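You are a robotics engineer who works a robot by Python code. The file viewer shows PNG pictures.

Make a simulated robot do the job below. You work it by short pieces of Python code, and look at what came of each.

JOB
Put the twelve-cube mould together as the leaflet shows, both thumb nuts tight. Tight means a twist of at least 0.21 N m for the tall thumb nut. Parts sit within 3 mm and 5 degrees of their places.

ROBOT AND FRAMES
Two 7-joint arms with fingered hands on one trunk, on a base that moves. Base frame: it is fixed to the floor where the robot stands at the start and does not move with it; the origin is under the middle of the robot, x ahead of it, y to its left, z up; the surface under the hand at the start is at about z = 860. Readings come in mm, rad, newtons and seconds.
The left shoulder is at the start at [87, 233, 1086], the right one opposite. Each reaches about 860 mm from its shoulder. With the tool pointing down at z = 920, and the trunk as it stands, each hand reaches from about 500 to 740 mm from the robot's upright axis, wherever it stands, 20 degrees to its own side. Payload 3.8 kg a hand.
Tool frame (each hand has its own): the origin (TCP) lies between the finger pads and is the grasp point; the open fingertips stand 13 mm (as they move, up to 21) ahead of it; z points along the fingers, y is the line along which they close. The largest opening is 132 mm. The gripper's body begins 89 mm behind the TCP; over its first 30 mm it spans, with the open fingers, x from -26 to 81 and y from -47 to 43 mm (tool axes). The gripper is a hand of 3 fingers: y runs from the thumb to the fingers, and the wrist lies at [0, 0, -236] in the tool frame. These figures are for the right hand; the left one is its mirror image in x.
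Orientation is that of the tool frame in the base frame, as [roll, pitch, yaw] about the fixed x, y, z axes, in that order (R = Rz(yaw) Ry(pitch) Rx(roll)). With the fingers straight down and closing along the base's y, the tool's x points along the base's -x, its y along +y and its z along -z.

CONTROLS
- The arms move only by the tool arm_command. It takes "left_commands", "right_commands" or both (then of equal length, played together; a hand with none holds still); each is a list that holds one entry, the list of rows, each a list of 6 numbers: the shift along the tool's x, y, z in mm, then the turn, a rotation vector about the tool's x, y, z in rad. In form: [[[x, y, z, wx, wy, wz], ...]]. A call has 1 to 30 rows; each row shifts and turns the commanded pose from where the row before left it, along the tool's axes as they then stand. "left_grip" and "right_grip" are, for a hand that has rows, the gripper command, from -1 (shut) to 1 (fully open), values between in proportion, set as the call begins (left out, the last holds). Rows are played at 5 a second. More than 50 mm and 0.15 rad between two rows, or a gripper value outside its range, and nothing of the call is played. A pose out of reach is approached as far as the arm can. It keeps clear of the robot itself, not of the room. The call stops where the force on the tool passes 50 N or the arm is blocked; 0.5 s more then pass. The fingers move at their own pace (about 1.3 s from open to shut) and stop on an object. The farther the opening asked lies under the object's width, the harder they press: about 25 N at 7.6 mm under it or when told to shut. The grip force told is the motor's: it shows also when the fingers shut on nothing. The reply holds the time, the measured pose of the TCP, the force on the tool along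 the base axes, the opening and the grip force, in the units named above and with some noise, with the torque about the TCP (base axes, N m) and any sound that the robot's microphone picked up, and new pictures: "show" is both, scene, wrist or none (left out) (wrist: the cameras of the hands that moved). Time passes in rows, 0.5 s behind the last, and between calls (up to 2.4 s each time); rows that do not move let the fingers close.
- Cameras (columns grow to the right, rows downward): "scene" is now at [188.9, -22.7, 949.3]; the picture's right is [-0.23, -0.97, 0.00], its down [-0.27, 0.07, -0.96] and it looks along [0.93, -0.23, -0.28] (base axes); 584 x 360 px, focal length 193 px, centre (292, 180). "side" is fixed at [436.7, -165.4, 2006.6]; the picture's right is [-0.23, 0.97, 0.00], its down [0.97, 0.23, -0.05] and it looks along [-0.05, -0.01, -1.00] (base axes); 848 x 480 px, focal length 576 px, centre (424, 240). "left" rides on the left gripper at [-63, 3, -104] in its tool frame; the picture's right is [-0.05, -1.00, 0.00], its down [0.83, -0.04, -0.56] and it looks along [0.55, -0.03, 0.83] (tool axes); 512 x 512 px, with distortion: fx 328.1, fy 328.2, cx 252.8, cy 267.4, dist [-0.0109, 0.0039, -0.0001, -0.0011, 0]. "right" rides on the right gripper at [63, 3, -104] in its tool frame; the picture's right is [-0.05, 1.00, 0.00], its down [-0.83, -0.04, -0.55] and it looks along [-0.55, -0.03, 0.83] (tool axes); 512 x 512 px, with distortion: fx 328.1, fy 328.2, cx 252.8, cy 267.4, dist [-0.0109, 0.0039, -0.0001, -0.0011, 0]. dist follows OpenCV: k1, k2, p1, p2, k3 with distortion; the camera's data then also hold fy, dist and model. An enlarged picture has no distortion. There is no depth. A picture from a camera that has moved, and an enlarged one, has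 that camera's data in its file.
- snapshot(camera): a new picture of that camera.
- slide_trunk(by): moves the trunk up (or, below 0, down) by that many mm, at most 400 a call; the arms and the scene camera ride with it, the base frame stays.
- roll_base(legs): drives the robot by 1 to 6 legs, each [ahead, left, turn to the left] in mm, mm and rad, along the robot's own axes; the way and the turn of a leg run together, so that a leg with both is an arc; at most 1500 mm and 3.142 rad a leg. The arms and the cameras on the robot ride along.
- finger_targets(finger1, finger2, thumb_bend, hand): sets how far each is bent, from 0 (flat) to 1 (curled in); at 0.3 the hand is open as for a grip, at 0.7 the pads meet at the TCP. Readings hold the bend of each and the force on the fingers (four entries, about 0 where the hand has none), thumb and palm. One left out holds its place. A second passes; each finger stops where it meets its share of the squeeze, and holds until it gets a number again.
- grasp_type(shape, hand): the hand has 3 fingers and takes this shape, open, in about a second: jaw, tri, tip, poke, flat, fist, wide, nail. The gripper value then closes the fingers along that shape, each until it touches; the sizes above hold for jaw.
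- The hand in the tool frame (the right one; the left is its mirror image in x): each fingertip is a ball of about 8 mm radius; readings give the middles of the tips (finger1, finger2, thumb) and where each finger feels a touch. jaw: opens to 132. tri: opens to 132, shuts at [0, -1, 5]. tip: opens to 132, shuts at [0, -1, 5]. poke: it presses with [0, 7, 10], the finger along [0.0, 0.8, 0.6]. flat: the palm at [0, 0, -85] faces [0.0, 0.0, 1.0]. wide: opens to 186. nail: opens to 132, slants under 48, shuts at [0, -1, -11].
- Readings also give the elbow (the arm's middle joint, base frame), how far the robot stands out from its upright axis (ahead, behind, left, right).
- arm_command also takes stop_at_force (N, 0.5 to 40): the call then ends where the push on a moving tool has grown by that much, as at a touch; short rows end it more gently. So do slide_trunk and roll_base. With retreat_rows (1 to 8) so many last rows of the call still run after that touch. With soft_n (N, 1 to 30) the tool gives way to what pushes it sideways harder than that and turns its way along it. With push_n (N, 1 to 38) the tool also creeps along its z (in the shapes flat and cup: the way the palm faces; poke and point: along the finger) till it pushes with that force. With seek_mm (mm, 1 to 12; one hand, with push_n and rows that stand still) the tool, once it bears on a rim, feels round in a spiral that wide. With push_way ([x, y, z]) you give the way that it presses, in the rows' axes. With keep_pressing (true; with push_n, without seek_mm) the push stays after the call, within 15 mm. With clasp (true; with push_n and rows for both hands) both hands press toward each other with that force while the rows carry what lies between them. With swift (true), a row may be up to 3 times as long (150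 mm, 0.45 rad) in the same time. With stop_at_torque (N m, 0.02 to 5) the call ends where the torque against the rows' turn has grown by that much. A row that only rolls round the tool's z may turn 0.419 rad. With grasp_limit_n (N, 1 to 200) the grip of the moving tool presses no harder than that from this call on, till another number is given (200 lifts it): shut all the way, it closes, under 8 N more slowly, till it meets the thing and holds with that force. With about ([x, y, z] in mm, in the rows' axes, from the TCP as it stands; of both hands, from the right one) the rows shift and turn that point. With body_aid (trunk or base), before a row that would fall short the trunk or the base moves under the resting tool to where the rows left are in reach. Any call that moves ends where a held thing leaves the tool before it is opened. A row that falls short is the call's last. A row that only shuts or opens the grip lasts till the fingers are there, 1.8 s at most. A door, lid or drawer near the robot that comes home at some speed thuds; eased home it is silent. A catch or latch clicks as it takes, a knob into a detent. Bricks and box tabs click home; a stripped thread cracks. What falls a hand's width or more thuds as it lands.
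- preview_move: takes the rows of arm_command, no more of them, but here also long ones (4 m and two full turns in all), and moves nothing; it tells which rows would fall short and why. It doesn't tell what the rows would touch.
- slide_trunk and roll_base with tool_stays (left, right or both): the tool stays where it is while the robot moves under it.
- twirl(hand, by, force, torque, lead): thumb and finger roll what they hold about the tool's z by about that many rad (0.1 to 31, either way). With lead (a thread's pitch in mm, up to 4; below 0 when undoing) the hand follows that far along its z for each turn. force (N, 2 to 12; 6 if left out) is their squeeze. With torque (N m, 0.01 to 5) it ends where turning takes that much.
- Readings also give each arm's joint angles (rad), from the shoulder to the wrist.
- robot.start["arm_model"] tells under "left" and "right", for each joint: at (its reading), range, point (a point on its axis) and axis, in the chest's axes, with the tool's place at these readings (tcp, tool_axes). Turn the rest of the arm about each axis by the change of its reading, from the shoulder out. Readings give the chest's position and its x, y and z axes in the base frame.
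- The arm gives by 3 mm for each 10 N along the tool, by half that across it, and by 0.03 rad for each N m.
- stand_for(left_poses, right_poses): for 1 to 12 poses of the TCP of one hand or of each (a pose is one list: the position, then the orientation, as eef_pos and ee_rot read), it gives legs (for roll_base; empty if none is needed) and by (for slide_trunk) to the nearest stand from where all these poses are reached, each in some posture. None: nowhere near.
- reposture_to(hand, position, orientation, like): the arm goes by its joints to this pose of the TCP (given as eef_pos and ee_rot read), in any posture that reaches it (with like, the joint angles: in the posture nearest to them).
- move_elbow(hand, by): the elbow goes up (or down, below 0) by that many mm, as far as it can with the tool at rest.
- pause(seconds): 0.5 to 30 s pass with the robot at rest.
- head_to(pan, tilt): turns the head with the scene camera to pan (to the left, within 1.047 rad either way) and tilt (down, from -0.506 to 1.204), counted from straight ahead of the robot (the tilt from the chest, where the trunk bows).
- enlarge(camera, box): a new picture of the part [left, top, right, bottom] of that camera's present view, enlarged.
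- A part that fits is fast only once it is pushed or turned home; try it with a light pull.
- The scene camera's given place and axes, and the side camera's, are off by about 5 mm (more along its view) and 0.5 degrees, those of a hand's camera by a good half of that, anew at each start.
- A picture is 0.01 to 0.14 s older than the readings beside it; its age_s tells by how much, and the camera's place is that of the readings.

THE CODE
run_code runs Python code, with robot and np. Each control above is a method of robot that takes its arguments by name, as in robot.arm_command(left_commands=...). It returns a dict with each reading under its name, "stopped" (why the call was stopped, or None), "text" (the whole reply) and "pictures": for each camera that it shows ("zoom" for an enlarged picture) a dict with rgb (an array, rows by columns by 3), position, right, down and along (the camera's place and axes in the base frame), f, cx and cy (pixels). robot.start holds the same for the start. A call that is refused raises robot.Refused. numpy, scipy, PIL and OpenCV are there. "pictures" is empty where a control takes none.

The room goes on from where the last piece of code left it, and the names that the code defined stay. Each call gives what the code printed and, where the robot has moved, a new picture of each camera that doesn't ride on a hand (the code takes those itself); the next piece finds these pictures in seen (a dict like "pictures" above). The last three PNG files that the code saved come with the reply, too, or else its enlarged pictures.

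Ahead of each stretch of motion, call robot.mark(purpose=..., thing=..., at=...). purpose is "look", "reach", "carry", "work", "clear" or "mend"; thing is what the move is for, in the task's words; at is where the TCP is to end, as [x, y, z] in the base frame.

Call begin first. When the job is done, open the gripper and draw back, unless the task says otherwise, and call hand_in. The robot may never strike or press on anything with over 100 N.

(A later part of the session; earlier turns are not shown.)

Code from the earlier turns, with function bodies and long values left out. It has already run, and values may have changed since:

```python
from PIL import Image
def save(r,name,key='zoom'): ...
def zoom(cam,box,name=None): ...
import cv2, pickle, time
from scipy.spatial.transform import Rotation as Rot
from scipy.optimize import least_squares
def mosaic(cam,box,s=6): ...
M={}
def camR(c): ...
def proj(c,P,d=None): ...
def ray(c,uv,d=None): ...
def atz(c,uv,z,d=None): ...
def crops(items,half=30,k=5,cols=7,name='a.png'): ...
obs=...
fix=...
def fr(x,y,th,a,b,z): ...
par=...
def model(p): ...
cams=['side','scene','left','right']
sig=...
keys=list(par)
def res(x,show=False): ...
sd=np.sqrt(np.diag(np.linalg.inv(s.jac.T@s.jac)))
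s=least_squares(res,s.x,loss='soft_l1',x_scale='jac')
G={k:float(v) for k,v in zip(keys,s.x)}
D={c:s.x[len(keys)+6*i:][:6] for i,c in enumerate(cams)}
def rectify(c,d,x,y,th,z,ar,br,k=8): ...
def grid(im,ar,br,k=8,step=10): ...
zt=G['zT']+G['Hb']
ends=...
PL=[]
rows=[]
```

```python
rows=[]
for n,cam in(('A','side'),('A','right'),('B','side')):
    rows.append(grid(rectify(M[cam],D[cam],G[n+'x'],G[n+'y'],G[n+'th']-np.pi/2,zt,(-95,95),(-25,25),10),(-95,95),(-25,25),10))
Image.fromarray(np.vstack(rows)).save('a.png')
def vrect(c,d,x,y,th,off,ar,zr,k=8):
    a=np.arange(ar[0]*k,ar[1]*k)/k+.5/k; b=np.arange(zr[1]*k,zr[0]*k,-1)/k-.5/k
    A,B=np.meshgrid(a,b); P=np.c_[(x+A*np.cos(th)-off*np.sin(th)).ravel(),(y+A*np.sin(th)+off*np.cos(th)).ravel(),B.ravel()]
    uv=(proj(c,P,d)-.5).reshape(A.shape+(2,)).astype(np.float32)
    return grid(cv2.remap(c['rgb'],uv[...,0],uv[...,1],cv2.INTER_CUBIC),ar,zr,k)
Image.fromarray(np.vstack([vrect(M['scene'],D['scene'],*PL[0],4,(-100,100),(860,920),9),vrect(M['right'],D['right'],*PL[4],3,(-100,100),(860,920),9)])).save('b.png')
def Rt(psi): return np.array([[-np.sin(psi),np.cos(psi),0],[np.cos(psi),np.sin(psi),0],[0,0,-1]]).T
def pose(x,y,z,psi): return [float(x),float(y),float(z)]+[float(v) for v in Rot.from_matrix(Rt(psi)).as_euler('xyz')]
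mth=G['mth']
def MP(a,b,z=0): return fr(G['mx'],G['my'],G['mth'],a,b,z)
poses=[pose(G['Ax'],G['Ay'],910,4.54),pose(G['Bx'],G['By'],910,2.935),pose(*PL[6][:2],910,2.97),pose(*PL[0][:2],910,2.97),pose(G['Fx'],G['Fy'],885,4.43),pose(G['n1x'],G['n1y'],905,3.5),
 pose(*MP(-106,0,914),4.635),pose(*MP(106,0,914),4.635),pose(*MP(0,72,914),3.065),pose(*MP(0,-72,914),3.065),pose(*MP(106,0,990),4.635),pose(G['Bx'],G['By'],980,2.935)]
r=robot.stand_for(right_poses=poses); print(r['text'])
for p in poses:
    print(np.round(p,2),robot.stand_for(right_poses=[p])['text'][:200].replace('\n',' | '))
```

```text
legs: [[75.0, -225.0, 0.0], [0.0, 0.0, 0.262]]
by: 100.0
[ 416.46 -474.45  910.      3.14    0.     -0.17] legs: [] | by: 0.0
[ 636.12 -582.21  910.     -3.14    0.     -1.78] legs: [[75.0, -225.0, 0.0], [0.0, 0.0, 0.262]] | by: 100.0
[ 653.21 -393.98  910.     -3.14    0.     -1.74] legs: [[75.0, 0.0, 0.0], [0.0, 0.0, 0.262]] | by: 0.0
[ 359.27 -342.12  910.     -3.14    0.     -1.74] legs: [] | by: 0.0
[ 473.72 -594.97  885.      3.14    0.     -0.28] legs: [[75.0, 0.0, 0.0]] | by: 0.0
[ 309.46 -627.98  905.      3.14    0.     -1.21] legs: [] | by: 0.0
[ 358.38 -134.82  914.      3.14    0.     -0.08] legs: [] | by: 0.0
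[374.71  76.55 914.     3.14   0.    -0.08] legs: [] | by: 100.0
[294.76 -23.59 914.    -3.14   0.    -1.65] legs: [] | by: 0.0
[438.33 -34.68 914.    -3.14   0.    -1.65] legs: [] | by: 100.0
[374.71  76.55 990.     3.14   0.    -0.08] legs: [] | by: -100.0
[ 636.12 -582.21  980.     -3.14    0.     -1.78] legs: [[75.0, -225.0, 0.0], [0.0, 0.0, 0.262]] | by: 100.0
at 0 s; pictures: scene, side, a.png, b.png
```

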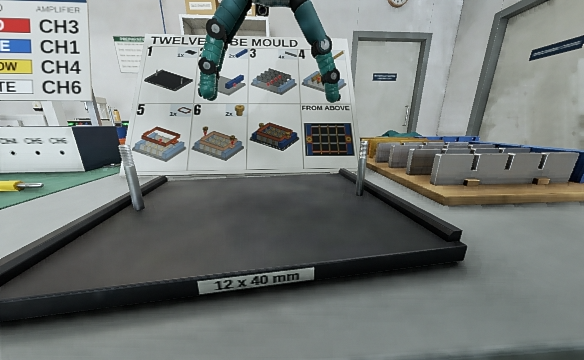

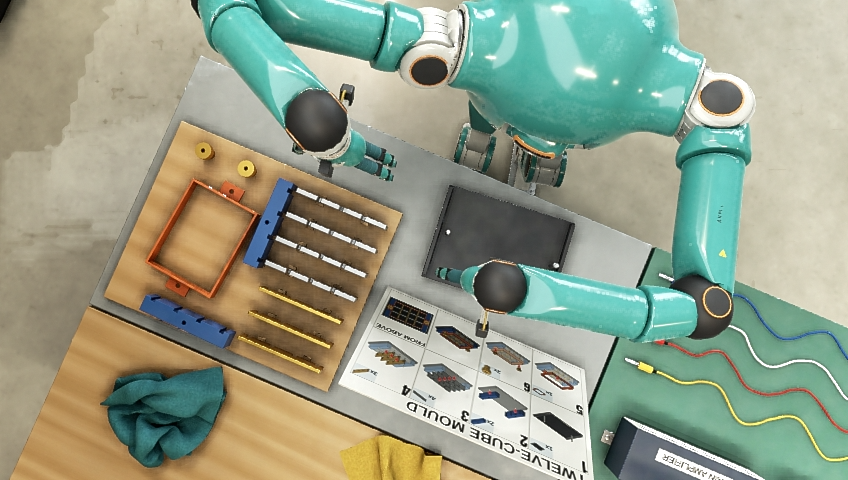

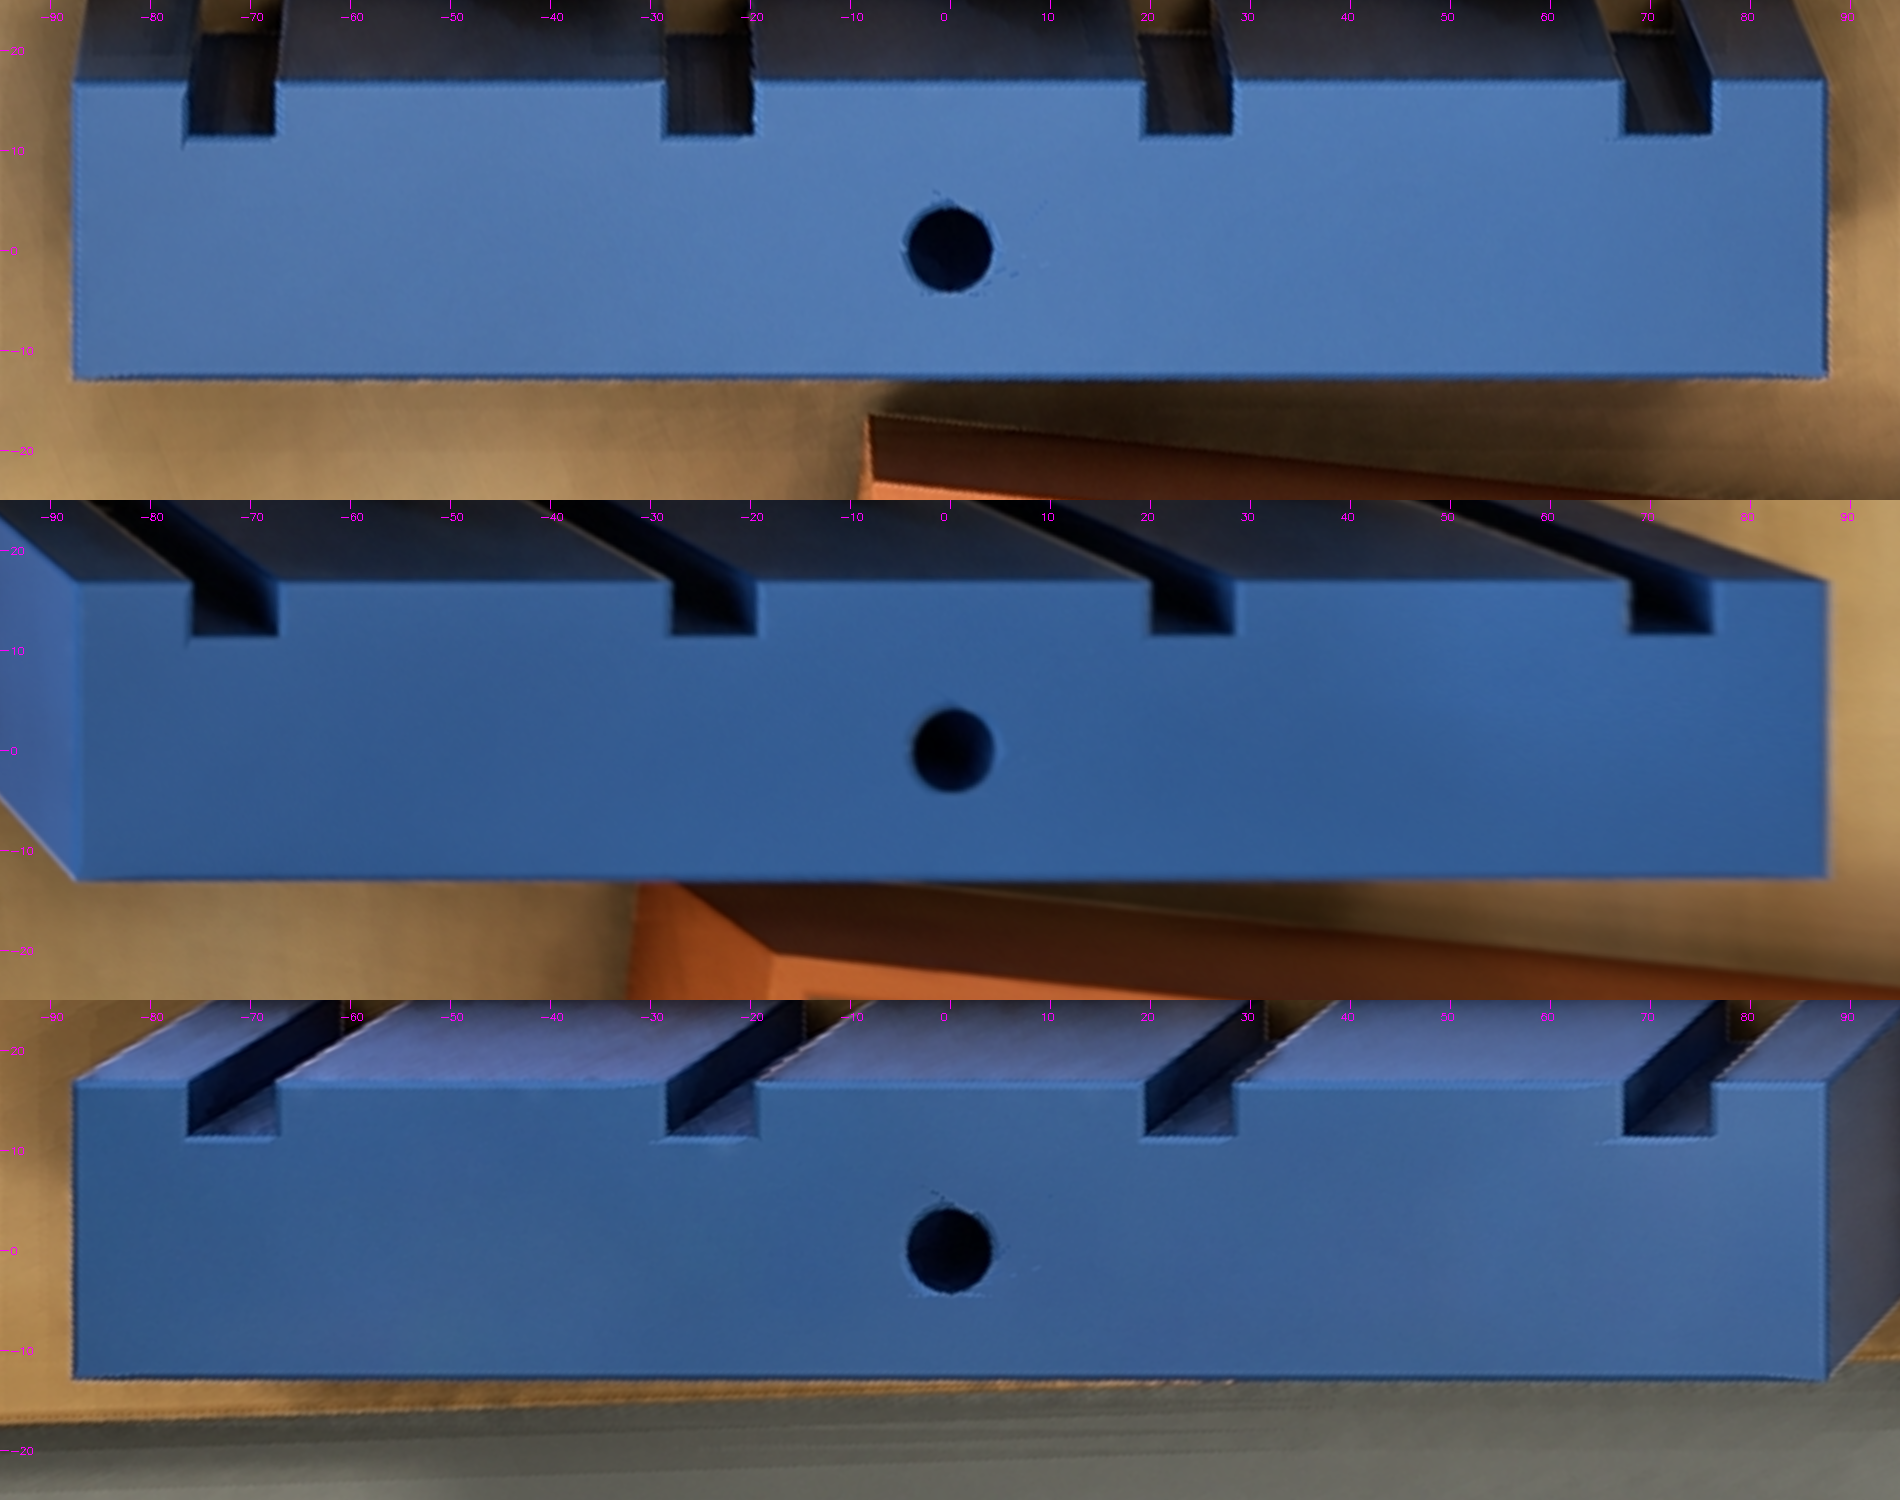

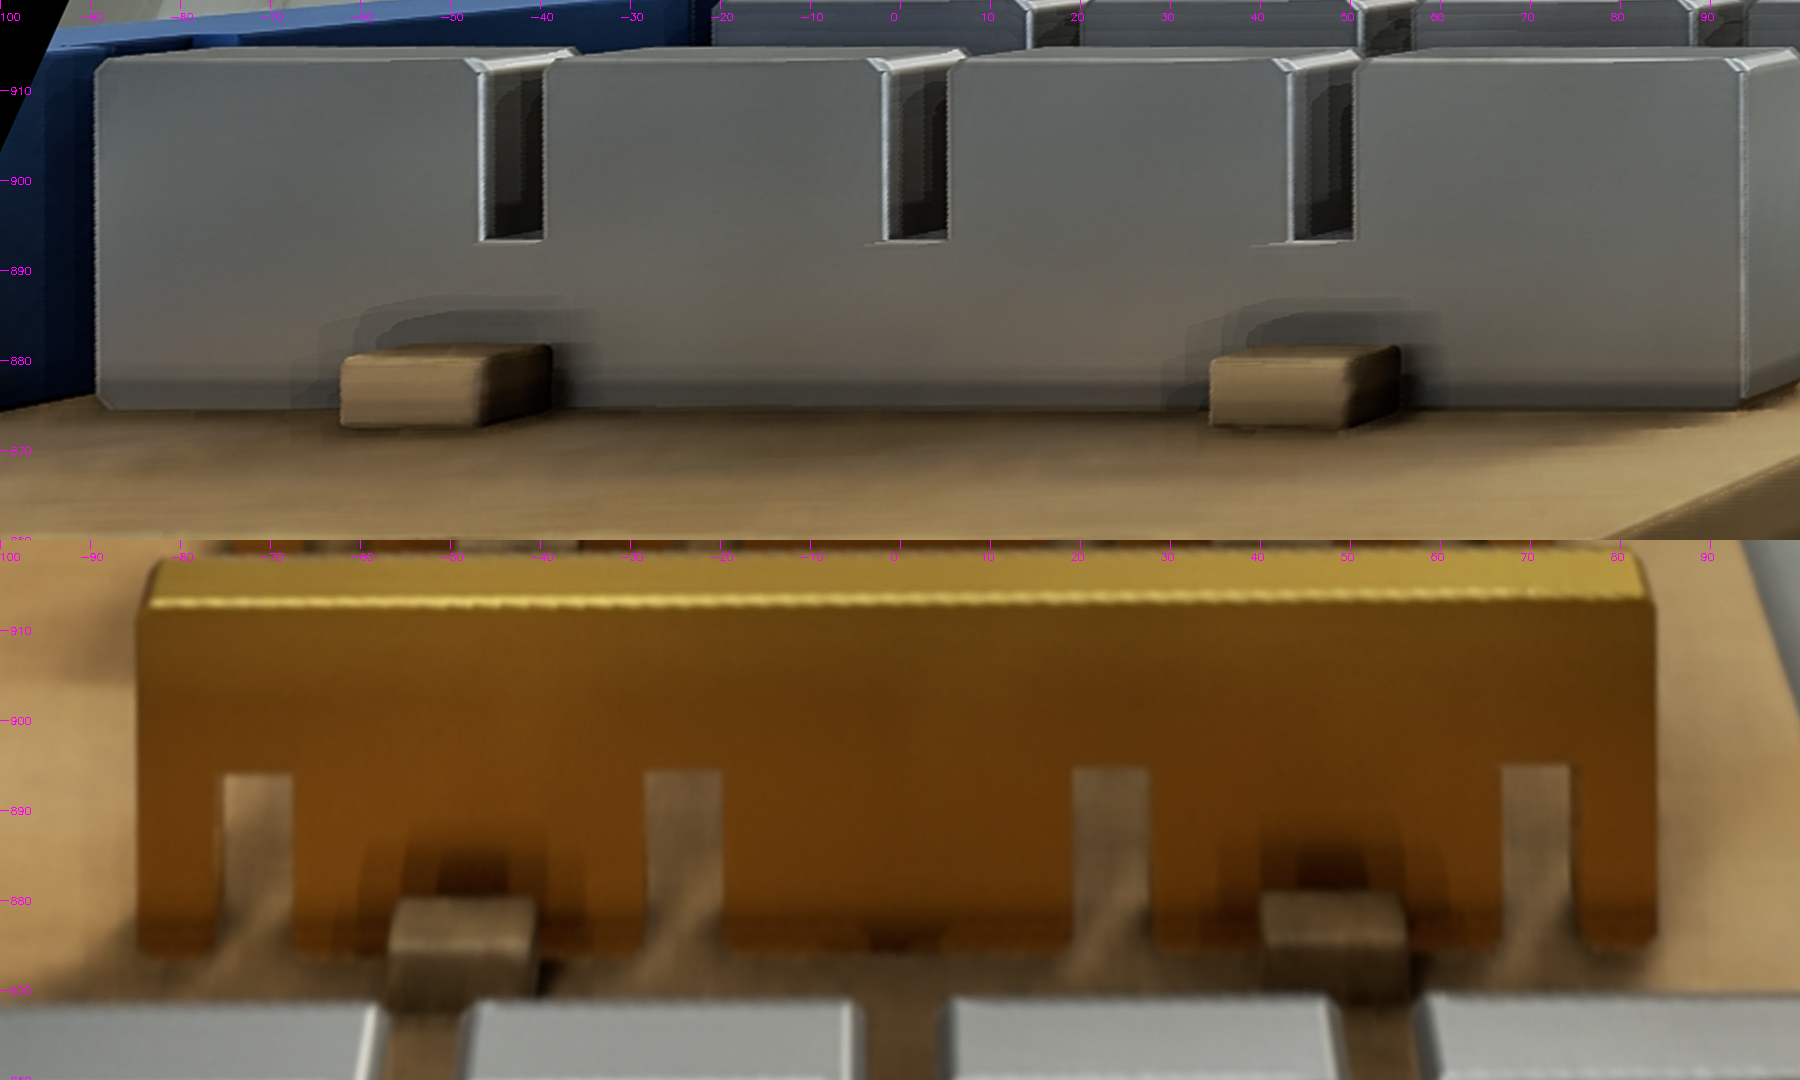

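```python
S={'r':robot.start}
def cur(h='right'):
    r=S['r']; return np.array(r[h+'_eef_pos'],float),Rot.from_euler('xyz',r[h+'_ee_rot']).as_matrix()
def rows_from(p0,R0,way):
    rows=[]
    for p,R in way:
        rows.append([float(v) for v in np.r_[R0.T@(np.array(p)-p0),Rot.from_matrix(R0.T@R).as_rotvec()]]); p0,R0=np.array(p,float),R
    return rows
p0,R0=cur()
for nm,p,psi in (('A',(416,-474,910),4.54),('B',(636,-582,910),2.935),('c3',(653,-394,910),2.97),('F',(474,-595,885),4.43),('sL',(375,77,914),4.635),('sR',(358,-135,914),4.635),('far',(438,-35,914),3.065)):
    way=[(p0+(np.array(p)-p0)*t,Rt(np.pi/2+(psi-np.pi/2)*t)) for t in (0.33,.66,1)]
    r=robot.preview_move(right_commands=[rows_from(p0,R0,way)]); print(nm,r['text'].replace('\n',' | ')[:500])
def tri(rays):
    A=np.zeros((3,3));b=np.zeros(3)
    for t,v in rays: Q=np.eye(3)-np.outer(v,v);A+=Q;b+=Q@t
    return np.linalg.solve(A,b)
ps=robot.start['pictures']
print('leaflet top right',tri([ray(ps['side'],(340,383)),ray(ps['scene'],(347,39))]),'top left',tri([ray(ps['side'],(594,478)),ray(ps['scene'],(143,35))]))
print('bottom',atz(ps['side'],(388,287),862),atz(ps['side'],(584,368),862))
print('table edge',atz(ps['side'],(203,57),860),atz(ps['side'],(653,247),860))
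```

```text
A every row is in reach | right fingertips at the last pose, as now bent (base frame): [[415.0, -550.0, 906.0], [391.0, -546.0, 906.0], [428.0, -401.0, 907.0]]
B right hand would fall short: row 3 (row 3: joint 2 at its end (1 is at the shoulder); short by 79.0 mm and 0.227 rad; no clear posture reaches the last pose from here; it does with the base 100.0 mm ahead and 0.0 to the left; it does with the tool turned by [-0.105, -0.506, 0.0] rad about the base axes; with body_aid the robot looks for a place from which the rows are in reach) | right fingertips at the last pose, as now bent (base frame): [[561.0, -580.0, 906.0], [566.0, -556.0, 906.0], [709.0,
c3 right hand would fall short: row 3 (row 3: joint 2 at its end (1 is at the shoulder); short by 64.0 mm and 0.227 rad; another posture of the arm reaches the last pose; with body_aid the robot looks for a place from which the rows are in reach) | right fingertips at the last pose, as now bent (base frame): [[577.0, -394.0, 905.0], [581.0, -371.0, 905.0], [726.0, -408.0, 906.0]]
F every row is in reach | right fingertips at the last pose, as now bent (base frame): [[464.0, -671.0, 881.0], [441.0, -664.0, 881.0], [494.0, -524.0, 882.0]]
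sL right hand would fall short: row 2, 3 (row 2: joint 2 at its end (1 is at the shoulder); short by 58.0 mm and 0.401 rad; the last pose is in reach with the trunk moved by 50.0 mm; with body_aid the robot looks for a place from which the rows are in reach) | right fingertips at the last pose, as now bent (base frame): [[381.0, 1.0, 909.0], [357.0, 3.0, 909.0], [380.0, 151.0, 910.0]]
sR every row is in reach | right fingertips at the last pose, as now bent (base frame): [[364.0, -211.0, 909.0], [340.0, -209.0, 909.0], [363.0, -61.0, 910.0]]
far right hand would fall short: row 3 (row 3: joint 2 at its end (1 is at the shoulder); short by 121.0 mm and 0.489 rad; the last pose is in reach with the trunk moved by 100.0 mm; with body_aid the robot looks for a place from which the rows are in reach) | right fingertips at the last pose, as now bent (base frame): [[363.0, -42.0, 909.0], [364.0, -18.0, 909.0], [512.0, -42.0, 910.0]]
leaflet top right [ 632.2437 -250.7104 1126.1583] top left [ 685.4687  156.9142 1116.9602]
bottom [ 487.1599 -226.7868  862.    ] [553.9691 185.0369 862.    ]
table edge [ 120.7833 -698.584   860.    ] [289.9707 268.3656 860.    ]
at 0 s; pictures: scene, side
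```

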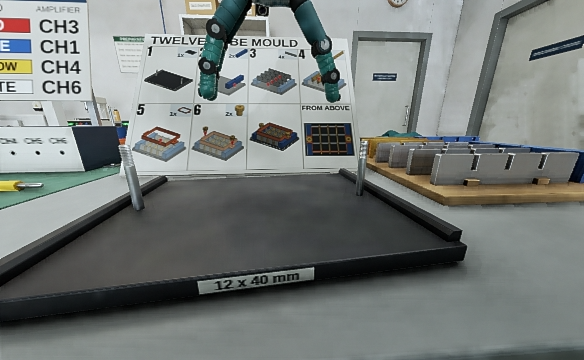

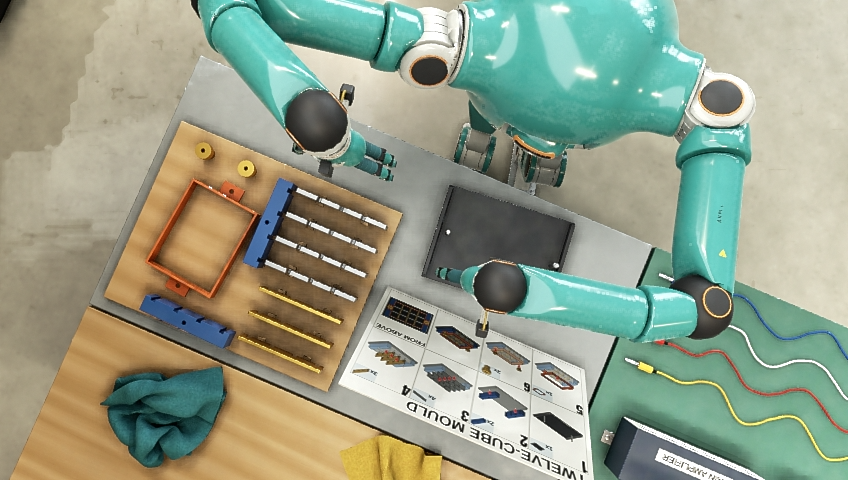

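```python
AM=robot.start['arm_model']
def rv(a,t):
    K=np.array([[0,-a[2],a[1]],[a[2],0,-a[0]],[-a[1],a[0],0]]); return np.eye(3)+np.sin(t)*K+(1-np.cos(t))*K@K
class Arm:
    def __init__(s,h):
        m=AM[h]; s.at=np.array(m['at']); s.rng=np.array(m['range']); s.pt=np.array(m['point']); s.ax=np.array(m['axis']); s.ax/=np.linalg.norm(s.ax,axis=1)[:,None]
        s.tcp=np.array(m['tcp']); u,_,v=np.linalg.svd(np.array(m['tool_axes']).T); s.R=u@v
    def fk(s,q,ch):
        R=ch[1].copy(); t=ch[0].copy(); pts=[];axs=[]
        for i in range(7):
            pts.append(R@s.pt[i]+t); axs.append(R@s.ax[i])
            Ri=rv(s.ax[i],q[i]-s.at[i]); t=t+R@(s.pt[i]-Ri@s.pt[i]); R=R@Ri
        p=R@s.tcp+t; pts=np.array(pts);axs=np.array(axs)
        J=np.vstack([np.cross(axs,p-pts).T,axs.T*300])
        return p,R@s.R,pts,J
    def ik(s,p,R,q,ch,it=60,clip=True):
        q=np.array(q,float)
        for _ in range(it):
            a,B,pts,J=s.fk(q,ch); e=np.r_[p-a,300*Rot.from_matrix(R@B.T).as_rotvec()]
            if np.linalg.norm(e)<0.1: break
            dq=J.T@np.linalg.solve(J@J.T+100*np.eye(6),e); dq*=min(1,0.4/np.abs(dq).max()); q=q+dq
            if clip: q=np.clip(q,s.rng[:,0],s.rng[:,1])
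        return q,np.linalg.norm(e),pts
ARM={h:Arm(h) for h in('left','right')}
def chest(r=None):
    r=r or S['r']; return np.array(r['chest position'],float),np.array(r['chest axes'],float).T
ch0=chest()
for h in ARM:
    p,R,pts,J=ARM[h].fk(S['r'][h+'_joint angles'],ch0); print(p,R.round(2).tolist(),pts[3])
def stand(x,y,hd,dz=100,ch=ch0):
    Rz=rv([0,0,1],hd); return Rz@ch[0]+[x,y,dz],Rz@ch[1]
TG={'A':((416,-474,910),4.54),'B':((636,-582,910),2.935),'Bup':((636,-582,980),2.935),'c3':((653,-394,910),2.97),'l1':((359,-342,910),2.97),'F':((474,-595,885),4.43),'n1':((309,-628,905),3.8),'sL':((375,77,914),4.635),'sLup':((375,77,990),4.635),'sR':((358,-135,914),4.635),'far':((438,-35,914),3.065),'near':((295,-23,914),3.065)}
rng=np.random.default_rng(0)
def fam(h,p,R,ch,n=30):
    A=ARM[h]; out=[]
    for _ in range(n):
        q,e,pts=A.ik(np.array(p,float),R,rng.uniform(A.rng[:,0],A.rng[:,1]),ch,40)
        if e<1: out.append((min((q-A.rng[:,0]).min(),(A.rng[:,1]-q).min()),q,pts[3]))
    return sorted(out,key=lambda t:-t[0])
ch=stand(75,-225,.262)
for n,(p,psi) in TG.items():
    o=fam('right',p,Rt(psi),ch,40)
    print(n)
    for t in o[:3]: print('   ',round(t[0],2),t[1].round(2),t[2].round())
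```

```text
[436.5342 -58.312  987.5176] [[-1.0, -0.0, -0.0], [-0.0, 1.0, 0.0], [0.0, 0.0, -1.0]] [ 401.0454  233.6511 1171.7056]
[ 294.8651 -326.2258 1102.173 ] [[-1.0, 0.0, 0.0], [0.0, 1.0, -0.0], [-0.0, -0.0, -1.0]] [ 121.0182 -529.0364 1204.5927]
A
B
    0.75 [ 1.29  1.81 -1.08  1.74 -1.39  1.25  0.76] [ 379. -706. 1234.]
    0.74 [ 1.85  1.83 -1.7   1.75 -1.36  1.19  0.75] [ 382. -700. 1251.]
    0.74 [ 1.85  1.83 -1.7   1.75 -1.36  1.19  0.75] [ 382. -700. 1252.]
Bup
    0.61 [ 1.91  1.88 -1.57  1.75 -1.33  1.39  0.73] [ 367. -705. 1262.]
    0.61 [ 1.82  1.88 -1.47  1.75 -1.33  1.4   0.74] [ 367. -706. 1261.]
    0.6 [ 1.68  1.88 -1.32  1.75 -1.32  1.4   0.74] [ 367. -706. 1258.]
c3
    0.69 [ 2.12  1.42 -1.88  1.79 -1.37  1.16  1.16] [ 478. -609. 1259.]
    0.65 [ 1.75  1.43 -1.38  1.79 -1.5   1.35  1.19] [ 476. -627. 1208.]
    0.52 [ 1.52  1.39 -1.07  1.78  1.56 -1.48 -1.95] [ 474. -632. 1173.]
l1
F
    0.27 [-0.18  1.23  0.64  2.24  1.36 -1.7   2.52] [ 224. -756. 1089.]
    0.27 [-0.17  1.22  0.63  2.25  1.35 -1.72  2.52] [ 224. -755. 1085.]
    0.22 [ 0.74  2.28 -0.99  2.29  1.79 -0.68  2.5 ] [ 303. -688. 1348.]
n1
sL
    0.47 [ 2.29  0.07 -1.61  1.31 -1.32  1.28  0.44] [ 450. -202. 1229.]
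    0.46 [ 2.1   0.05 -1.38  1.31 -1.58  1.49  0.47] [ 460. -209. 1174.]
    0.42 [ 2.01  0.03 -1.27  1.31 -1.69  1.59  0.46] [ 459. -210. 1148.]
sLup
    0.53 [ 2.4   0.12 -1.51  1.31 -1.23  1.39  0.42] [ 447. -210. 1270.]
    0.26 [ 2.08  0.04 -1.11  1.31 -1.67  1.75  0.46] [ 458. -206. 1176.]
    0.23 [ 2.06  0.02 -1.08  1.31 -1.7   1.78  0.46] [ 457. -205. 1169.]
sR
    0.28 [ 2.53  0.55 -1.92  2.24  1.73 -0.88 -2.33] [ 491. -327. 1337.]
    0.28 [ 1.81  0.56 -1.25  2.24 -1.7   1.67  0.82] [ 536. -374. 1125.]
    0.28 [ 2.5   0.56 -1.89  2.24 -1.43  0.91  0.81] [ 496. -331. 1330.]
far
    0.69 [ 2.15  0.46 -1.55  1.72 -1.47  1.32  2.04] [ 522. -313. 1221.]
    0.67 [ 2.14  0.46 -1.54  1.72 -1.48  1.33  2.04] [ 523. -314. 1218.]
    0.63 [ 2.34  0.44 -1.77  1.72  1.84 -1.11 -1.14] [ 505. -298. 1275.]
near
    0.54 [ 2.21  0.22 -1.51  1.89 -1.51  1.32  2.46] [ 485. -243. 1222.]
    0.24 [ 1.83  0.13 -1.21  1.88  1.36 -1.76 -0.71] [ 481. -252. 1099.]
    0.14 [ 1.74  0.1  -1.15  1.88 -1.85  1.86  2.4 ] [ 471. -252. 1073.]
at 0 s; pictures: none, as the robot has not moved
```

```python
def upd(r):
    S['r']=r
    return r
robot.mark(purpose='reach',thing='end block',at=[294,-326,1201])
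r=upd(robot.slide_trunk(by=100)); print(r['text'])
```

```text
clock: 1.8
left_eef_pos: [436.5, -59.0, 1085.2]
left_ee_rot: [3.139, -0.002, -3.141]
left_ft_force: [1.2, 0.5, -0.5]
left_torque: [-0.01, 0.02, 0.02]
left_finger_gap: 131.6
left_gripper_force: 0.0
left_shape: jaw
left_bend: [0.3, 0.3, 0.3]
left_finger forces: [0.0, 0.0, 0.0, 0.1, 0.1, 0.0]
left_fingertips: [[-12.7, 74.1, 5.0], [12.0, 73.4, 5.9], [-0.1, -75.0, 4.2]]
left_joint angles: [1.922, 0.456, -1.206, 1.379, -1.36, 1.709, -0.216]
left_elbow: [346.7, 220.7, 1274.8]
right_eef_pos: [296.1, -327.1, 1200.6]
right_ee_rot: [3.141, -0.007, 3.14]
right_ft_force: [-0.5, -0.5, -0.4]
right_torque: [0.01, 0.04, 0.01]
right_finger_gap: 132.1
right_gripper_force: 0.3
right_shape: jaw
right_bend: [0.3, 0.3, 0.3]
right_finger forces: [0.0, 0.0, 0.0, 0.1, 0.0, 0.0]
right_fingertips: [[12.3, 74.2, 4.9], [-11.7, 73.6, 5.0], [-0.2, -74.8, 3.1]]
right_joint angles: [0.321, 2.431, 0.178, 1.969, -0.649, 1.532, 2.051]
right_elbow: [23.6, -447.1, 1424.3]
trunk travel left (down, up): [-475.0, 7.0]
robot x, y, heading: [0.8, -1.1, -0.001]
stands out: [524.0, 280.0, 308.0, 527.0]
chest position: [-11.1, 0.4, 1179.8]
chest axes: [[0.9886, 0.0001, -0.1509], [-0.0001, 1.0, 0.0002], [0.1509, -0.0002, 0.9886]]
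head pan, tilt: [-0.237, 0.281]
at 2 s; pictures: scene, side
```

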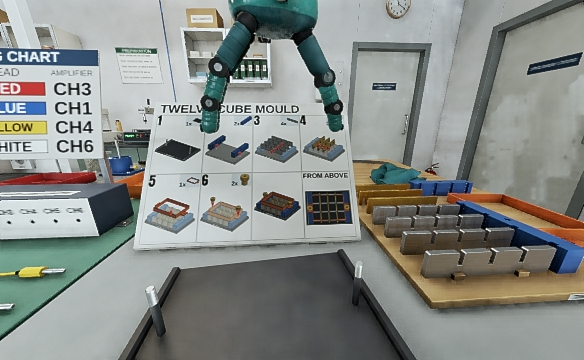

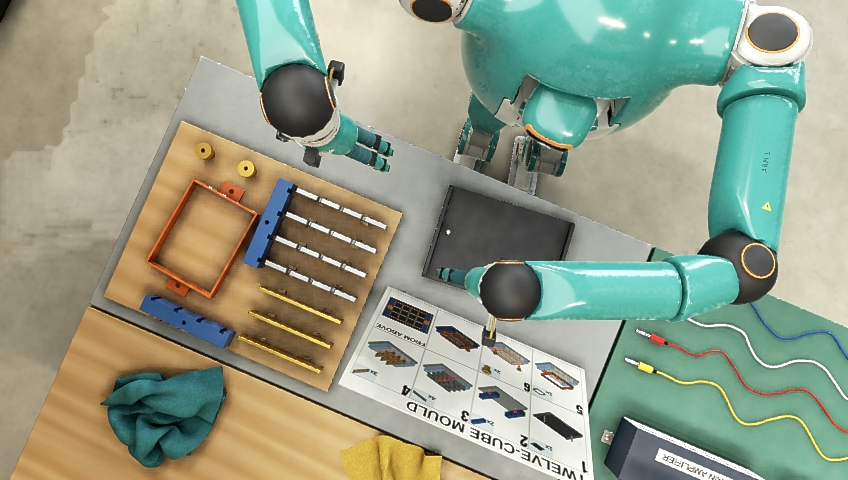

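```python
ch1=chest()
print({k:v for k,v in seen['scene'].items() if k!='rgb'})
for h in ARM:
    p,R,pts,J=ARM[h].fk(S['r'][h+'_joint angles'],ch1); print(p,pts[1],pts[3])
def best(h,p,R,ch,q0):
    A=ARM[h]; b=None
    for q1 in (0.6,1.0,1.4,1.8,2.2):
      q=np.array(q0,float); q[0]=q1; q[2]=-0.2-0.8*q1 if h=='right' else -1.2
      q,e,pts=A.ik(np.array(p,float),R,q,ch,60)
      if e<1:
        m=min((q-A.rng[:,0]).min(),(A.rng[:,1]-q).min())
        if b is None or m>b[0]: b=(m,q,pts[3])
    return b
q0=[1.5,1.0,-1.4,1.7,-1.4,1.3,0.8]
for st in ((75,-225,.262),(75,-175,.262),(100,-150,0.0),(100,-150,.15),(60,-200,.35)):
    ch=stand(*st,dz=0,ch=ch1); print(st, 'shoulder',ARM['right'].fk(q0,ch)[2][1].round())
    for n,(p,psi) in TG.items():
        b=best('right',p,Rt(psi),ch,q0)
        print('   ',n,None if b is None else (round(b[0],2),b[1].round(2),b[2].round()))
M['scene1']=mosaic('scene',[130,170,584,360])
M['right1']=mosaic('right',[60,90,512,380],4)
Image.fromarray(M['scene1']['rgb']).resize((2043,855)).save('a.png')
Image.fromarray(M['right1']['rgb']).save('b.png')
```

```text
{'position': array([ 203.4,  -22.8, 1081.8]), 'right': array([-0.2344, -0.9721,  0.0001]), 'down': array([-0.2704,  0.0651, -0.9605]), 'along': array([ 0.9338, -0.2251, -0.2782]), 'f': 193.0, 'cx': 292.0, 'cy': 180.0, 'age_s': 0.026}
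[ 436.6044  -58.8738 1084.8074] [  31.5352  235.1945 1199.8581] [ 346.0354  221.2344 1275.4837]
[ 296.3357 -326.2239 1199.8275] [  15.1907 -242.2243 1176.708 ] [  25.1704 -448.5624 1426.0785]
(75, -225, 0.262) shoulder [ 167. -446. 1192.]
    A (np.float64(0.05), array([ 0.51,  1.68, -0.52,  2.46, -1.64,  1.36, -0.14]), array([ 300., -742., 1211.]))
    B (np.float64(0.82), array([ 1.57,  1.55, -1.75,  1.52, -1.3 ,  1.17,  0.68]), array([ 377., -684., 1255.]))
    Bup (np.float64(0.67), array([ 1.7 ,  1.61, -1.71,  1.53, -1.28,  1.34,  0.68]), array([ 363., -689., 1276.]))
    c3 (np.float64(0.79), array([ 1.66,  1.19, -1.7 ,  1.52, -1.35,  1.22,  1.05]), array([ 451., -592., 1243.]))
    l1 None
    F (np.float64(0.4), array([ 0.15,  1.95, -0.47,  2.11, -1.45,  0.99, -0.57]), array([ 267., -738., 1283.]))
    n1 None
    sL (np.float64(0.35), array([ 1.9 , -0.05, -1.51,  1.08, -1.39,  1.36,  0.25]), array([ 396., -216., 1209.]))
    sLup (np.float64(0.42), array([ 2.12,  0.01, -1.57,  1.09, -1.13,  1.35,  0.2 ]), array([ 385., -217., 1279.]))
    sR (np.float64(0.44), array([ 2.04,  0.54, -1.79,  2.08, -1.44,  1.01,  0.62]), array([ 463., -368., 1305.]))
    far (np.float64(0.75), array([ 1.88,  0.34, -1.62,  1.51, -1.38,  1.24,  1.84]), array([ 463., -319., 1240.]))
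    near (np.float64(0.58), array([ 1.96,  0.18, -1.58,  1.75, -1.44,  1.21,  2.27]), array([ 434., -268., 1251.]))
(75, -175, 0.262) shoulder [ 167. -396. 1192.]
    A (np.float64(0.09), array([ 0.26,  1.99, -0.46,  2.42, -1.54,  1.04, -0.34]), array([ 265., -684., 1297.]))
    B (np.float64(0.8), array([ 1.54,  1.6 , -1.77,  1.43, -1.25,  1.17,  0.53]), array([ 364., -644., 1255.]))
    Bup (np.float64(0.67), array([ 1.67,  1.65, -1.73,  1.44, -1.25,  1.34,  0.53]), array([ 350., -649., 1275.]))
    c3 (np.float64(0.8), array([ 1.64,  1.29, -1.71,  1.53, -1.34,  1.21,  0.95]), array([ 434., -571., 1246.]))
    l1 None
    F (np.float64(0.47), array([ 0.56,  2.02, -0.98,  2.04, -1.37,  0.91, -0.77]), array([ 253., -687., 1300.]))
    n1 (np.float64(0.07), array([ 0.53,  2.49, -1.44,  2.42, -1.3 ,  0.45, -0.42]), array([ 171., -632., 1407.]))
    sL (np.float64(0.53), array([ 1.89,  0.12, -1.53,  1.38, -1.42,  1.31,  0.37]), array([ 431., -208., 1222.]))
    sLup (np.float64(0.59), array([ 2.13,  0.19, -1.6 ,  1.39, -1.15,  1.28,  0.31]), array([ 414., -210., 1301.]))
    sR (np.float64(0.28), array([ 1.42,  0.65, -1.22,  2.23, -1.74,  1.65,  0.61]), array([ 485., -405., 1131.]))
    far (np.float64(0.79), array([ 1.87,  0.49, -1.64,  1.71, -1.42,  1.22,  1.89]), array([ 476., -315., 1250.]))
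    near (np.float64(0.56), array([ 2.19,  0.28, -1.79,  1.96, -1.31,  0.92,  2.3 ]), array([ 419., -232., 1325.]))
(100, -150, 0.0) shoulder [ 132. -387. 1192.]
    A (np.float64(0.21), array([ 0.66,  1.51, -0.59,  2.3 , -1.66,  1.51, -0.44]), array([ 221., -699., 1167.]))
    B (np.float64(0.76), array([ 1.58,  1.25, -1.69,  1.22, -1.27,  1.25,  0.44]), array([ 352., -621., 1232.]))
    Bup (np.float64(0.62), array([ 1.7 ,  1.3 , -1.66,  1.23, -1.25,  1.39,  0.44]), array([ 343., -622., 1261.]))
    c3 (np.float64(0.75), array([ 1.68,  0.97, -1.67,  1.34, -1.34,  1.26,  0.84]), array([ 410., -547., 1231.]))
    l1 None
    F (np.float64(0.61), array([ 0.81,  1.65, -0.91,  1.9 , -1.55,  1.26, -0.8 ]), array([ 209., -702., 1211.]))
    n1 (np.float64(0.22), array([ 0.21,  2.35, -0.85,  2.3 , -1.22,  0.57, -0.44]), array([ 137., -638., 1386.]))
    sL (np.float64(0.33), array([ 2.06, -0.08, -1.6 ,  1.33, -1.27,  1.2 ,  0.25]), array([ 396., -205., 1249.]))
    sLup (np.float64(0.4), array([ 2.19, -0.  , -1.51,  1.35, -1.16,  1.29,  0.22]), array([ 390., -213., 1297.]))
    sR (np.float64(0.34), array([ 1.47,  0.47, -1.25,  2.17, -1.74,  1.66,  0.48]), array([ 447., -420., 1128.]))
    far (np.float64(0.68), array([ 1.91,  0.28, -1.6 ,  1.64, -1.42,  1.24,  1.78]), array([ 446., -319., 1244.]))
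    near (np.float64(0.54), array([ 1.98,  0.14, -1.55,  1.94, -1.5 ,  1.21,  2.25]), array([ 429., -269., 1254.]))
(100, -150, 0.15) shoulder [ 167. -380. 1192.]
    A (np.float64(0.11), array([ 0.34,  1.87, -0.46,  2.4 , -1.57,  1.17, -0.41]), array([ 240., -687., 1262.]))
    B (np.float64(0.82), array([ 1.55,  1.51, -1.74,  1.4 , -1.26,  1.19,  0.49]), array([ 360., -633., 1249.]))
    Bup (np.float64(0.65), array([ 1.68,  1.56, -1.7 ,  1.4 , -1.26,  1.35,  0.49]), array([ 347., -636., 1272.]))
    c3 (np.float64(0.79), array([ 1.65,  1.21, -1.7 ,  1.53, -1.36,  1.22,  0.92]), array([ 427., -565., 1244.]))
    l1 None
    F (np.float64(0.53), array([ 0.13,  1.93, -0.45,  1.98, -1.4 ,  1.01, -0.82]), array([ 234., -684., 1276.]))
    n1 (np.float64(0.14), array([ 0.99,  2.42, -1.66,  2.37, -1.45,  0.74, -0.41]), array([ 105., -649., 1359.]))
    sL (np.float64(0.47), array([ 1.92,  0.07, -1.52,  1.46, -1.43,  1.3 ,  0.4 ]), array([ 440., -205., 1225.]))
    sLup (np.float64(0.54), array([ 2.16,  0.14, -1.56,  1.47, -1.16,  1.26,  0.33]), array([ 421., -207., 1306.]))
    sR (np.float64(0.23), array([ 1.43,  0.59, -1.23,  2.28, -1.74,  1.67,  0.61]), array([ 483., -406., 1127.]))
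    far (np.float64(0.75), array([ 1.89,  0.43, -1.62,  1.77, -1.44,  1.21,  1.9 ]), array([ 480., -314., 1251.]))
    near (np.float64(0.49), array([ 2.22,  0.22, -1.76,  2.02, -1.34,  0.91,  2.33]), array([ 423., -226., 1329.]))
(60, -200, 0.35) shoulder [ 171. -412. 1192.]
    A (np.float64(0.06), array([ 0.23,  2.07, -0.48,  2.45, -1.52,  0.94, -0.26]), array([ 288., -681., 1320.]))
    B (np.float64(0.77), array([ 1.54,  1.67, -1.8 ,  1.48, -1.25,  1.15,  0.58]), array([ 370., -658., 1260.]))
    Bup (np.float64(0.68), array([ 1.67,  1.74, -1.74,  1.49, -1.26,  1.33,  0.59]), array([ 355., -664., 1278.]))
    c3 (np.float64(0.81), array([ 1.63,  1.35, -1.72,  1.55, -1.34,  1.2 ,  1.  ]), array([ 442., -579., 1249.]))
    l1 None
    F (np.float64(0.42), array([ 0.54,  2.1 , -1.04,  2.09, -1.34,  0.83, -0.72]), array([ 270., -691., 1318.]))
    n1 (np.float64(0.03), array([ 0.5 ,  2.53, -1.5 ,  2.48, -1.35,  0.38, -0.33]), array([ 190., -639., 1415.]))
    sL (np.float64(0.55), array([ 1.87,  0.15, -1.54,  1.3 , -1.41,  1.32,  0.35]), array([ 425., -210., 1218.]))
    sLup (np.float64(0.61), array([ 2.1 ,  0.21, -1.62,  1.31, -1.14,  1.3 ,  0.29]), array([ 409., -212., 1295.]))
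    sR (np.float64(0.32), array([ 1.41,  0.68, -1.21,  2.19, -1.73,  1.64,  0.63]), array([ 489., -403., 1134.]))
    far (np.float64(0.79), array([ 1.86,  0.53, -1.65,  1.66, -1.4 ,  1.22,  1.89]), array([ 476., -315., 1248.]))
    near (np.float64(0.61), array([ 2.16,  0.31, -1.82,  1.9 , -1.28,  0.93,  2.28]), array([ 417., -237., 1321.]))
at 2 s; pictures: b.png
```

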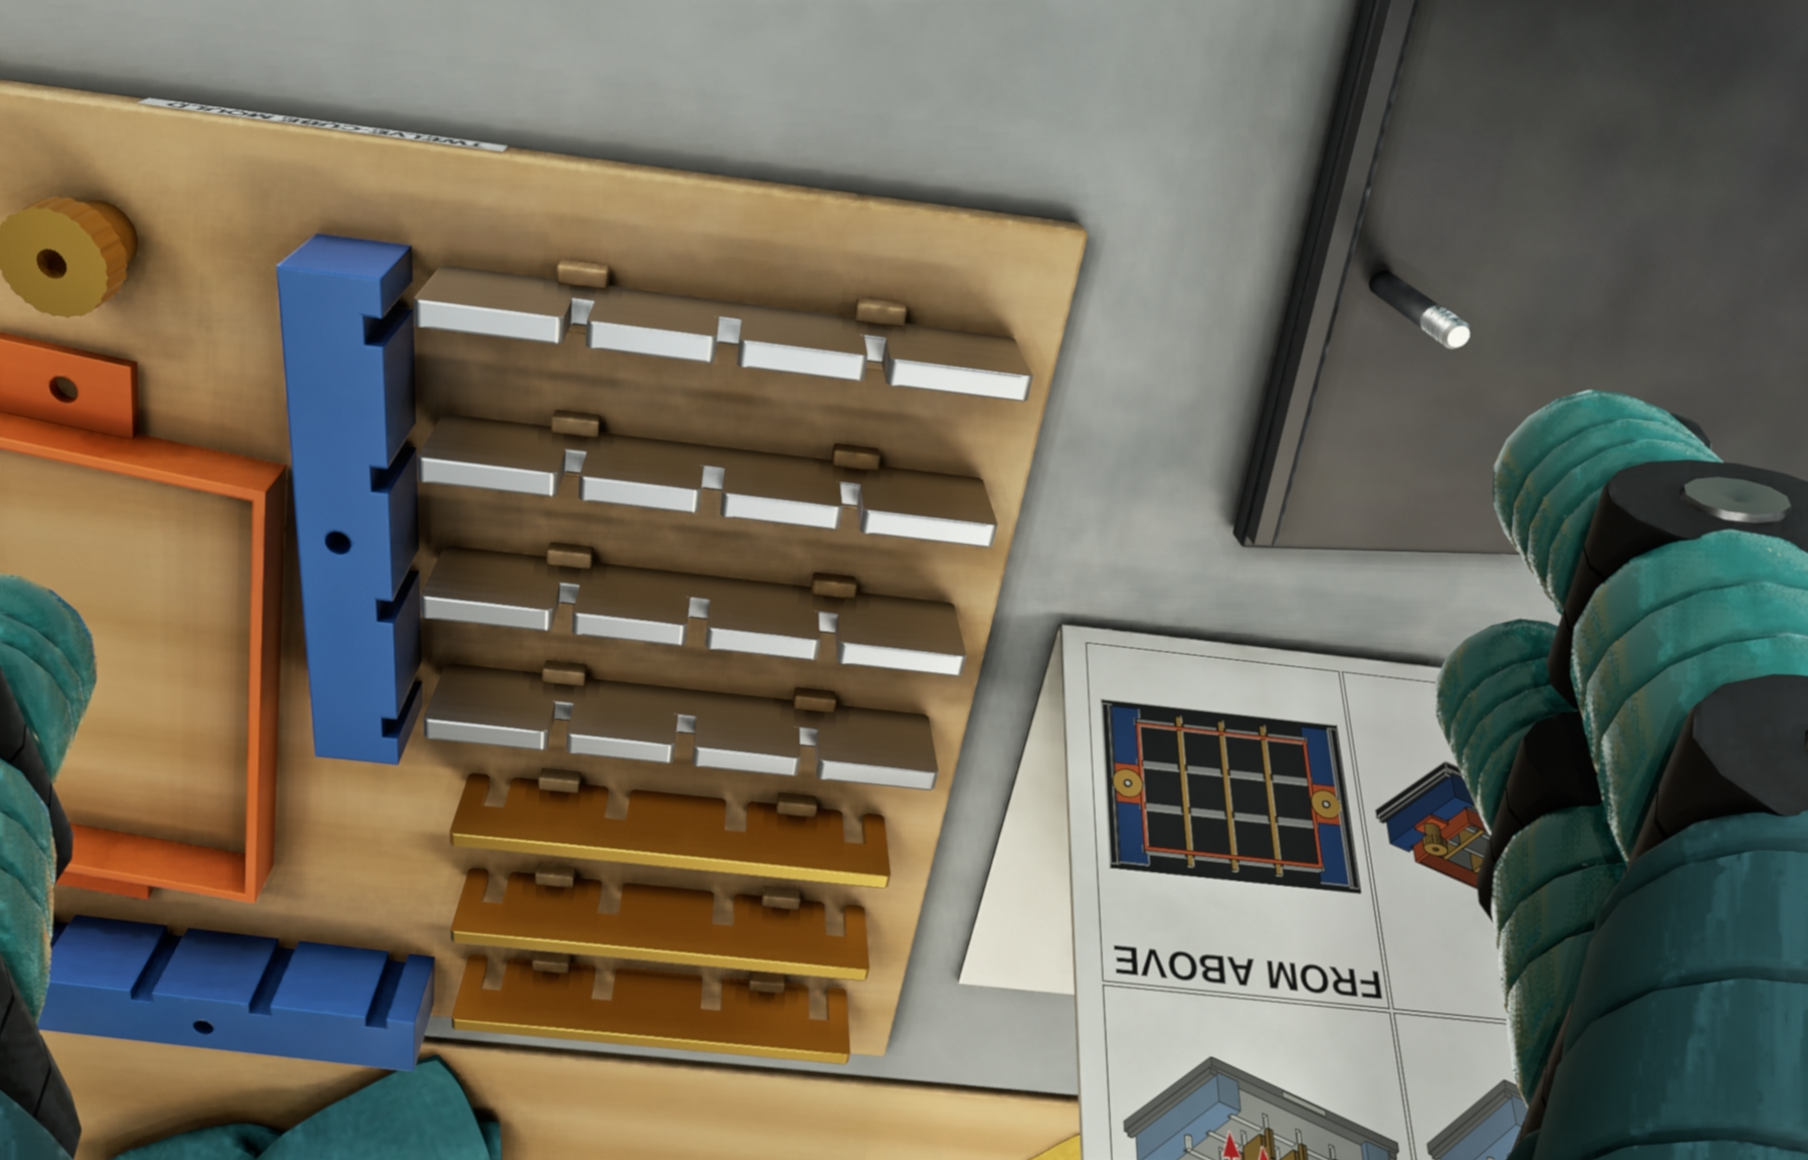

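```python
def best2(p,R,ch):
    A=ARM['right']; b=(-1,None,None)
    for q1,q3 in ((1.0,-1.0),(1.5,-1.5),(0.6,-0.6),(1.9,-1.6)):
      q,e,pts=A.ik(np.array(p,float),R,[q1,1.2,q3,1.7,-1.4,1.3,0.5],ch,40)
      if e<1:
        m=min((q-A.rng[:,0]).min(),(A.rng[:,1]-q).min())
        if m>b[0]: b=(m,q,pts[3])
    return b
for hd in (0,0.15,0.3):
  for sx,sy in ((70,-360),(85,-335),(85,-375),(100,-400),(60,-400)):
    o=rv([0,0,1],hd)@[31,-236,0]; st=(sx-o[0],sy-o[1],hd); ch=stand(*st,dz=0,ch=ch1)
    hc=np.array(st[:2])+150*np.array([np.cos(hd),np.sin(hd)])
    print(np.round(st,2),'head',round(np.linalg.norm(hc-[295,-23])),{n:round(float(best2(p,Rt(psi),ch)[0]),2) for n,(p,psi) in TG.items() if n not in('sLup','far','near')})
```

```text
[  39. -124.    0.] head 146 {'A': 0.45, 'B': 0.58, 'Bup': 0.53, 'c3': 0.68, 'l1': 0.17, 'F': 0.85, 'n1': 0.43, 'sL': 0.41, 'sR': 0.44}
[ 54. -99.   0.] head 119 {'A': 0.44, 'B': 0.64, 'Bup': 0.54, 'c3': 0.71, 'l1': 0.12, 'F': 0.85, 'n1': 0.45, 'sL': 0.5, 'sR': 0.34}
[  54. -139.    0.] head 147 {'A': 0.38, 'B': 0.69, 'Bup': 0.57, 'c3': 0.71, 'l1': 0.12, 'F': 0.8, 'n1': 0.34, 'sL': 0.37, 'sR': 0.43}
[  69. -164.    0.] head 160 {'A': 0.3, 'B': 0.73, 'Bup': 0.6, 'c3': 0.72, 'l1': 0.08, 'F': 0.69, 'n1': 0.26, 'sL': 0.28, 'sR': 0.46}
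[  29. -164.    0.] head 183 {'A': 0.44, 'B': 0.64, 'Bup': 0.54, 'c3': 0.66, 'l1': 0.22, 'F': 0.85, 'n1': 0.37, 'sL': 0.26, 'sR': 0.58}
[   4.08 -131.28    0.15] head 166 {'A': 0.46, 'B': 0.58, 'Bup': 0.54, 'c3': 0.69, 'l1': 0.17, 'F': 0.87, 'n1': 0.38, 'sL': 0.56, 'sR': 0.44}
[  19.08 -106.28    0.15] head 141 {'A': 0.45, 'B': 0.64, 'Bup': 0.55, 'c3': 0.72, 'l1': 0.12, 'F': 0.82, 'n1': 0.34, 'sL': 0.64, 'sR': 0.34}
[  19.08 -146.28    0.15] head 163 {'A': 0.39, 'B': 0.71, 'Bup': 0.58, 'c3': 0.72, 'l1': 0.12, 'F': 0.8, 'n1': 0.33, 'sL': 0.51, 'sR': 0.43}
[  34.08 -171.28    0.15] head 169 {'A': 0.31, 'B': 0.75, 'Bup': 0.61, 'c3': 0.73, 'l1': 0.09, 'F': 0.7, 'n1': 0.23, 'sL': 0.42, 'sR': 0.46}
[  -5.92 -171.28    0.15] head 198 {'A': 0.46, 'B': 0.64, 'Bup': 0.54, 'c3': 0.67, 'l1': 0.23, 'F': 0.85, 'n1': 0.34, 'sL': 0.4, 'sR': 0.58}
[ -29.36 -143.7     0.3 ] head 197 {'A': 0.47, 'B': 0.59, 'Bup': 0.55, 'c3': 0.71, 'l1': 0.18, 'F': 0.77, 'n1': 0.26, 'sL': 0.7, 'sR': 0.44}
[ -14.36 -118.7     0.3 ] head 174 {'A': 0.45, 'B': 0.64, 'Bup': 0.56, 'c3': 0.73, 'l1': 0.12, 'F': 0.76, 'n1': 0.23, 'sL': 0.73, 'sR': 0.34}
[ -14.36 -158.7     0.3 ] head 190 {'A': 0.4, 'B': 0.73, 'Bup': 0.59, 'c3': 0.73, 'l1': 0.13, 'F': 0.8, 'n1': 0.23, 'sL': 0.65, 'sR': 0.43}
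[   0.64 -183.7     0.3 ] head 191 {'A': 0.32, 'B': 0.77, 'Bup': 0.62, 'c3': 0.75, 'l1': 0.09, 'F': 0.72, 'n1': 0.21, 'sL': 0.56, 'sR': 0.46}
[ -39.36 -183.7     0.3 ] head 224 {'A': 0.46, 'B': 0.64, 'Bup': 0.55, 'c3': 0.68, 'l1': 0.23, 'F': 0.82, 'n1': 0.31, 'sL': 0.55, 'sR': 0.58}
at 2 s; pictures: none, as the robot has not moved
```

```python
robot.mark(purpose='reach',thing='end block',at=[343,-430,1200])
r=upd(robot.roll_base(legs=[[-29,-165,0.2]])); print(r['text'])
```

```text
clock: 4.0
left_eef_pos: [426.3, -137.9, 1086.4]
left_ee_rot: [-3.14, 0.0, -2.943]
left_ft_force: [0.4, 0.3, 0.7]
left_torque: [-0.03, 0.0, 0.01]
left_finger_gap: 131.6
left_gripper_force: 0.0
left_shape: jaw
left_bend: [0.3, 0.3, 0.3]
left_finger forces: [0.0, 0.1, 0.0, 0.1, 0.0, 0.0]
left_fingertips: [[-12.7, 74.1, 5.0], [12.0, 73.4, 5.9], [-0.1, -75.0, 4.2]]
left_joint angles: [1.925, 0.457, -1.204, 1.381, -1.358, 1.709, -0.216]
left_elbow: [280.7, 117.5, 1277.3]
right_eef_pos: [339.8, -427.9, 1201.5]
right_ee_rot: [-3.139, -0.001, -2.943]
right_ft_force: [0.3, 0.2, 0.5]
right_torque: [-0.03, 0.0, -0.02]
right_finger_gap: 132.1
right_gripper_force: 0.0
right_shape: jaw
right_bend: [0.3, 0.3, 0.3]
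right_finger forces: [0.0, 0.0, 0.0, 0.1, 0.0, 0.1]
right_fingertips: [[12.3, 74.2, 4.9], [-11.7, 73.6, 5.0], [-0.2, -74.8, 3.1]]
right_joint angles: [0.328, 2.429, 0.176, 1.97, -0.651, 1.536, 2.053]
right_elbow: [97.5, -604.5, 1422.7]
trunk travel left (down, up): [-476.0, 6.0]
robot x, y, heading: [-9.2, -166.0, 0.199]
stands out: [523.0, 280.0, 309.0, 527.0]
chest position: [-25.9, -167.7, 1180.0]
chest axes: [[0.9694, 0.195, -0.1494], [-0.1974, 0.9803, -0.0008], [0.1463, 0.0302, 0.9888]]
head pan, tilt: [-0.237, 0.281]
at 4 s; pictures: scene, side
```

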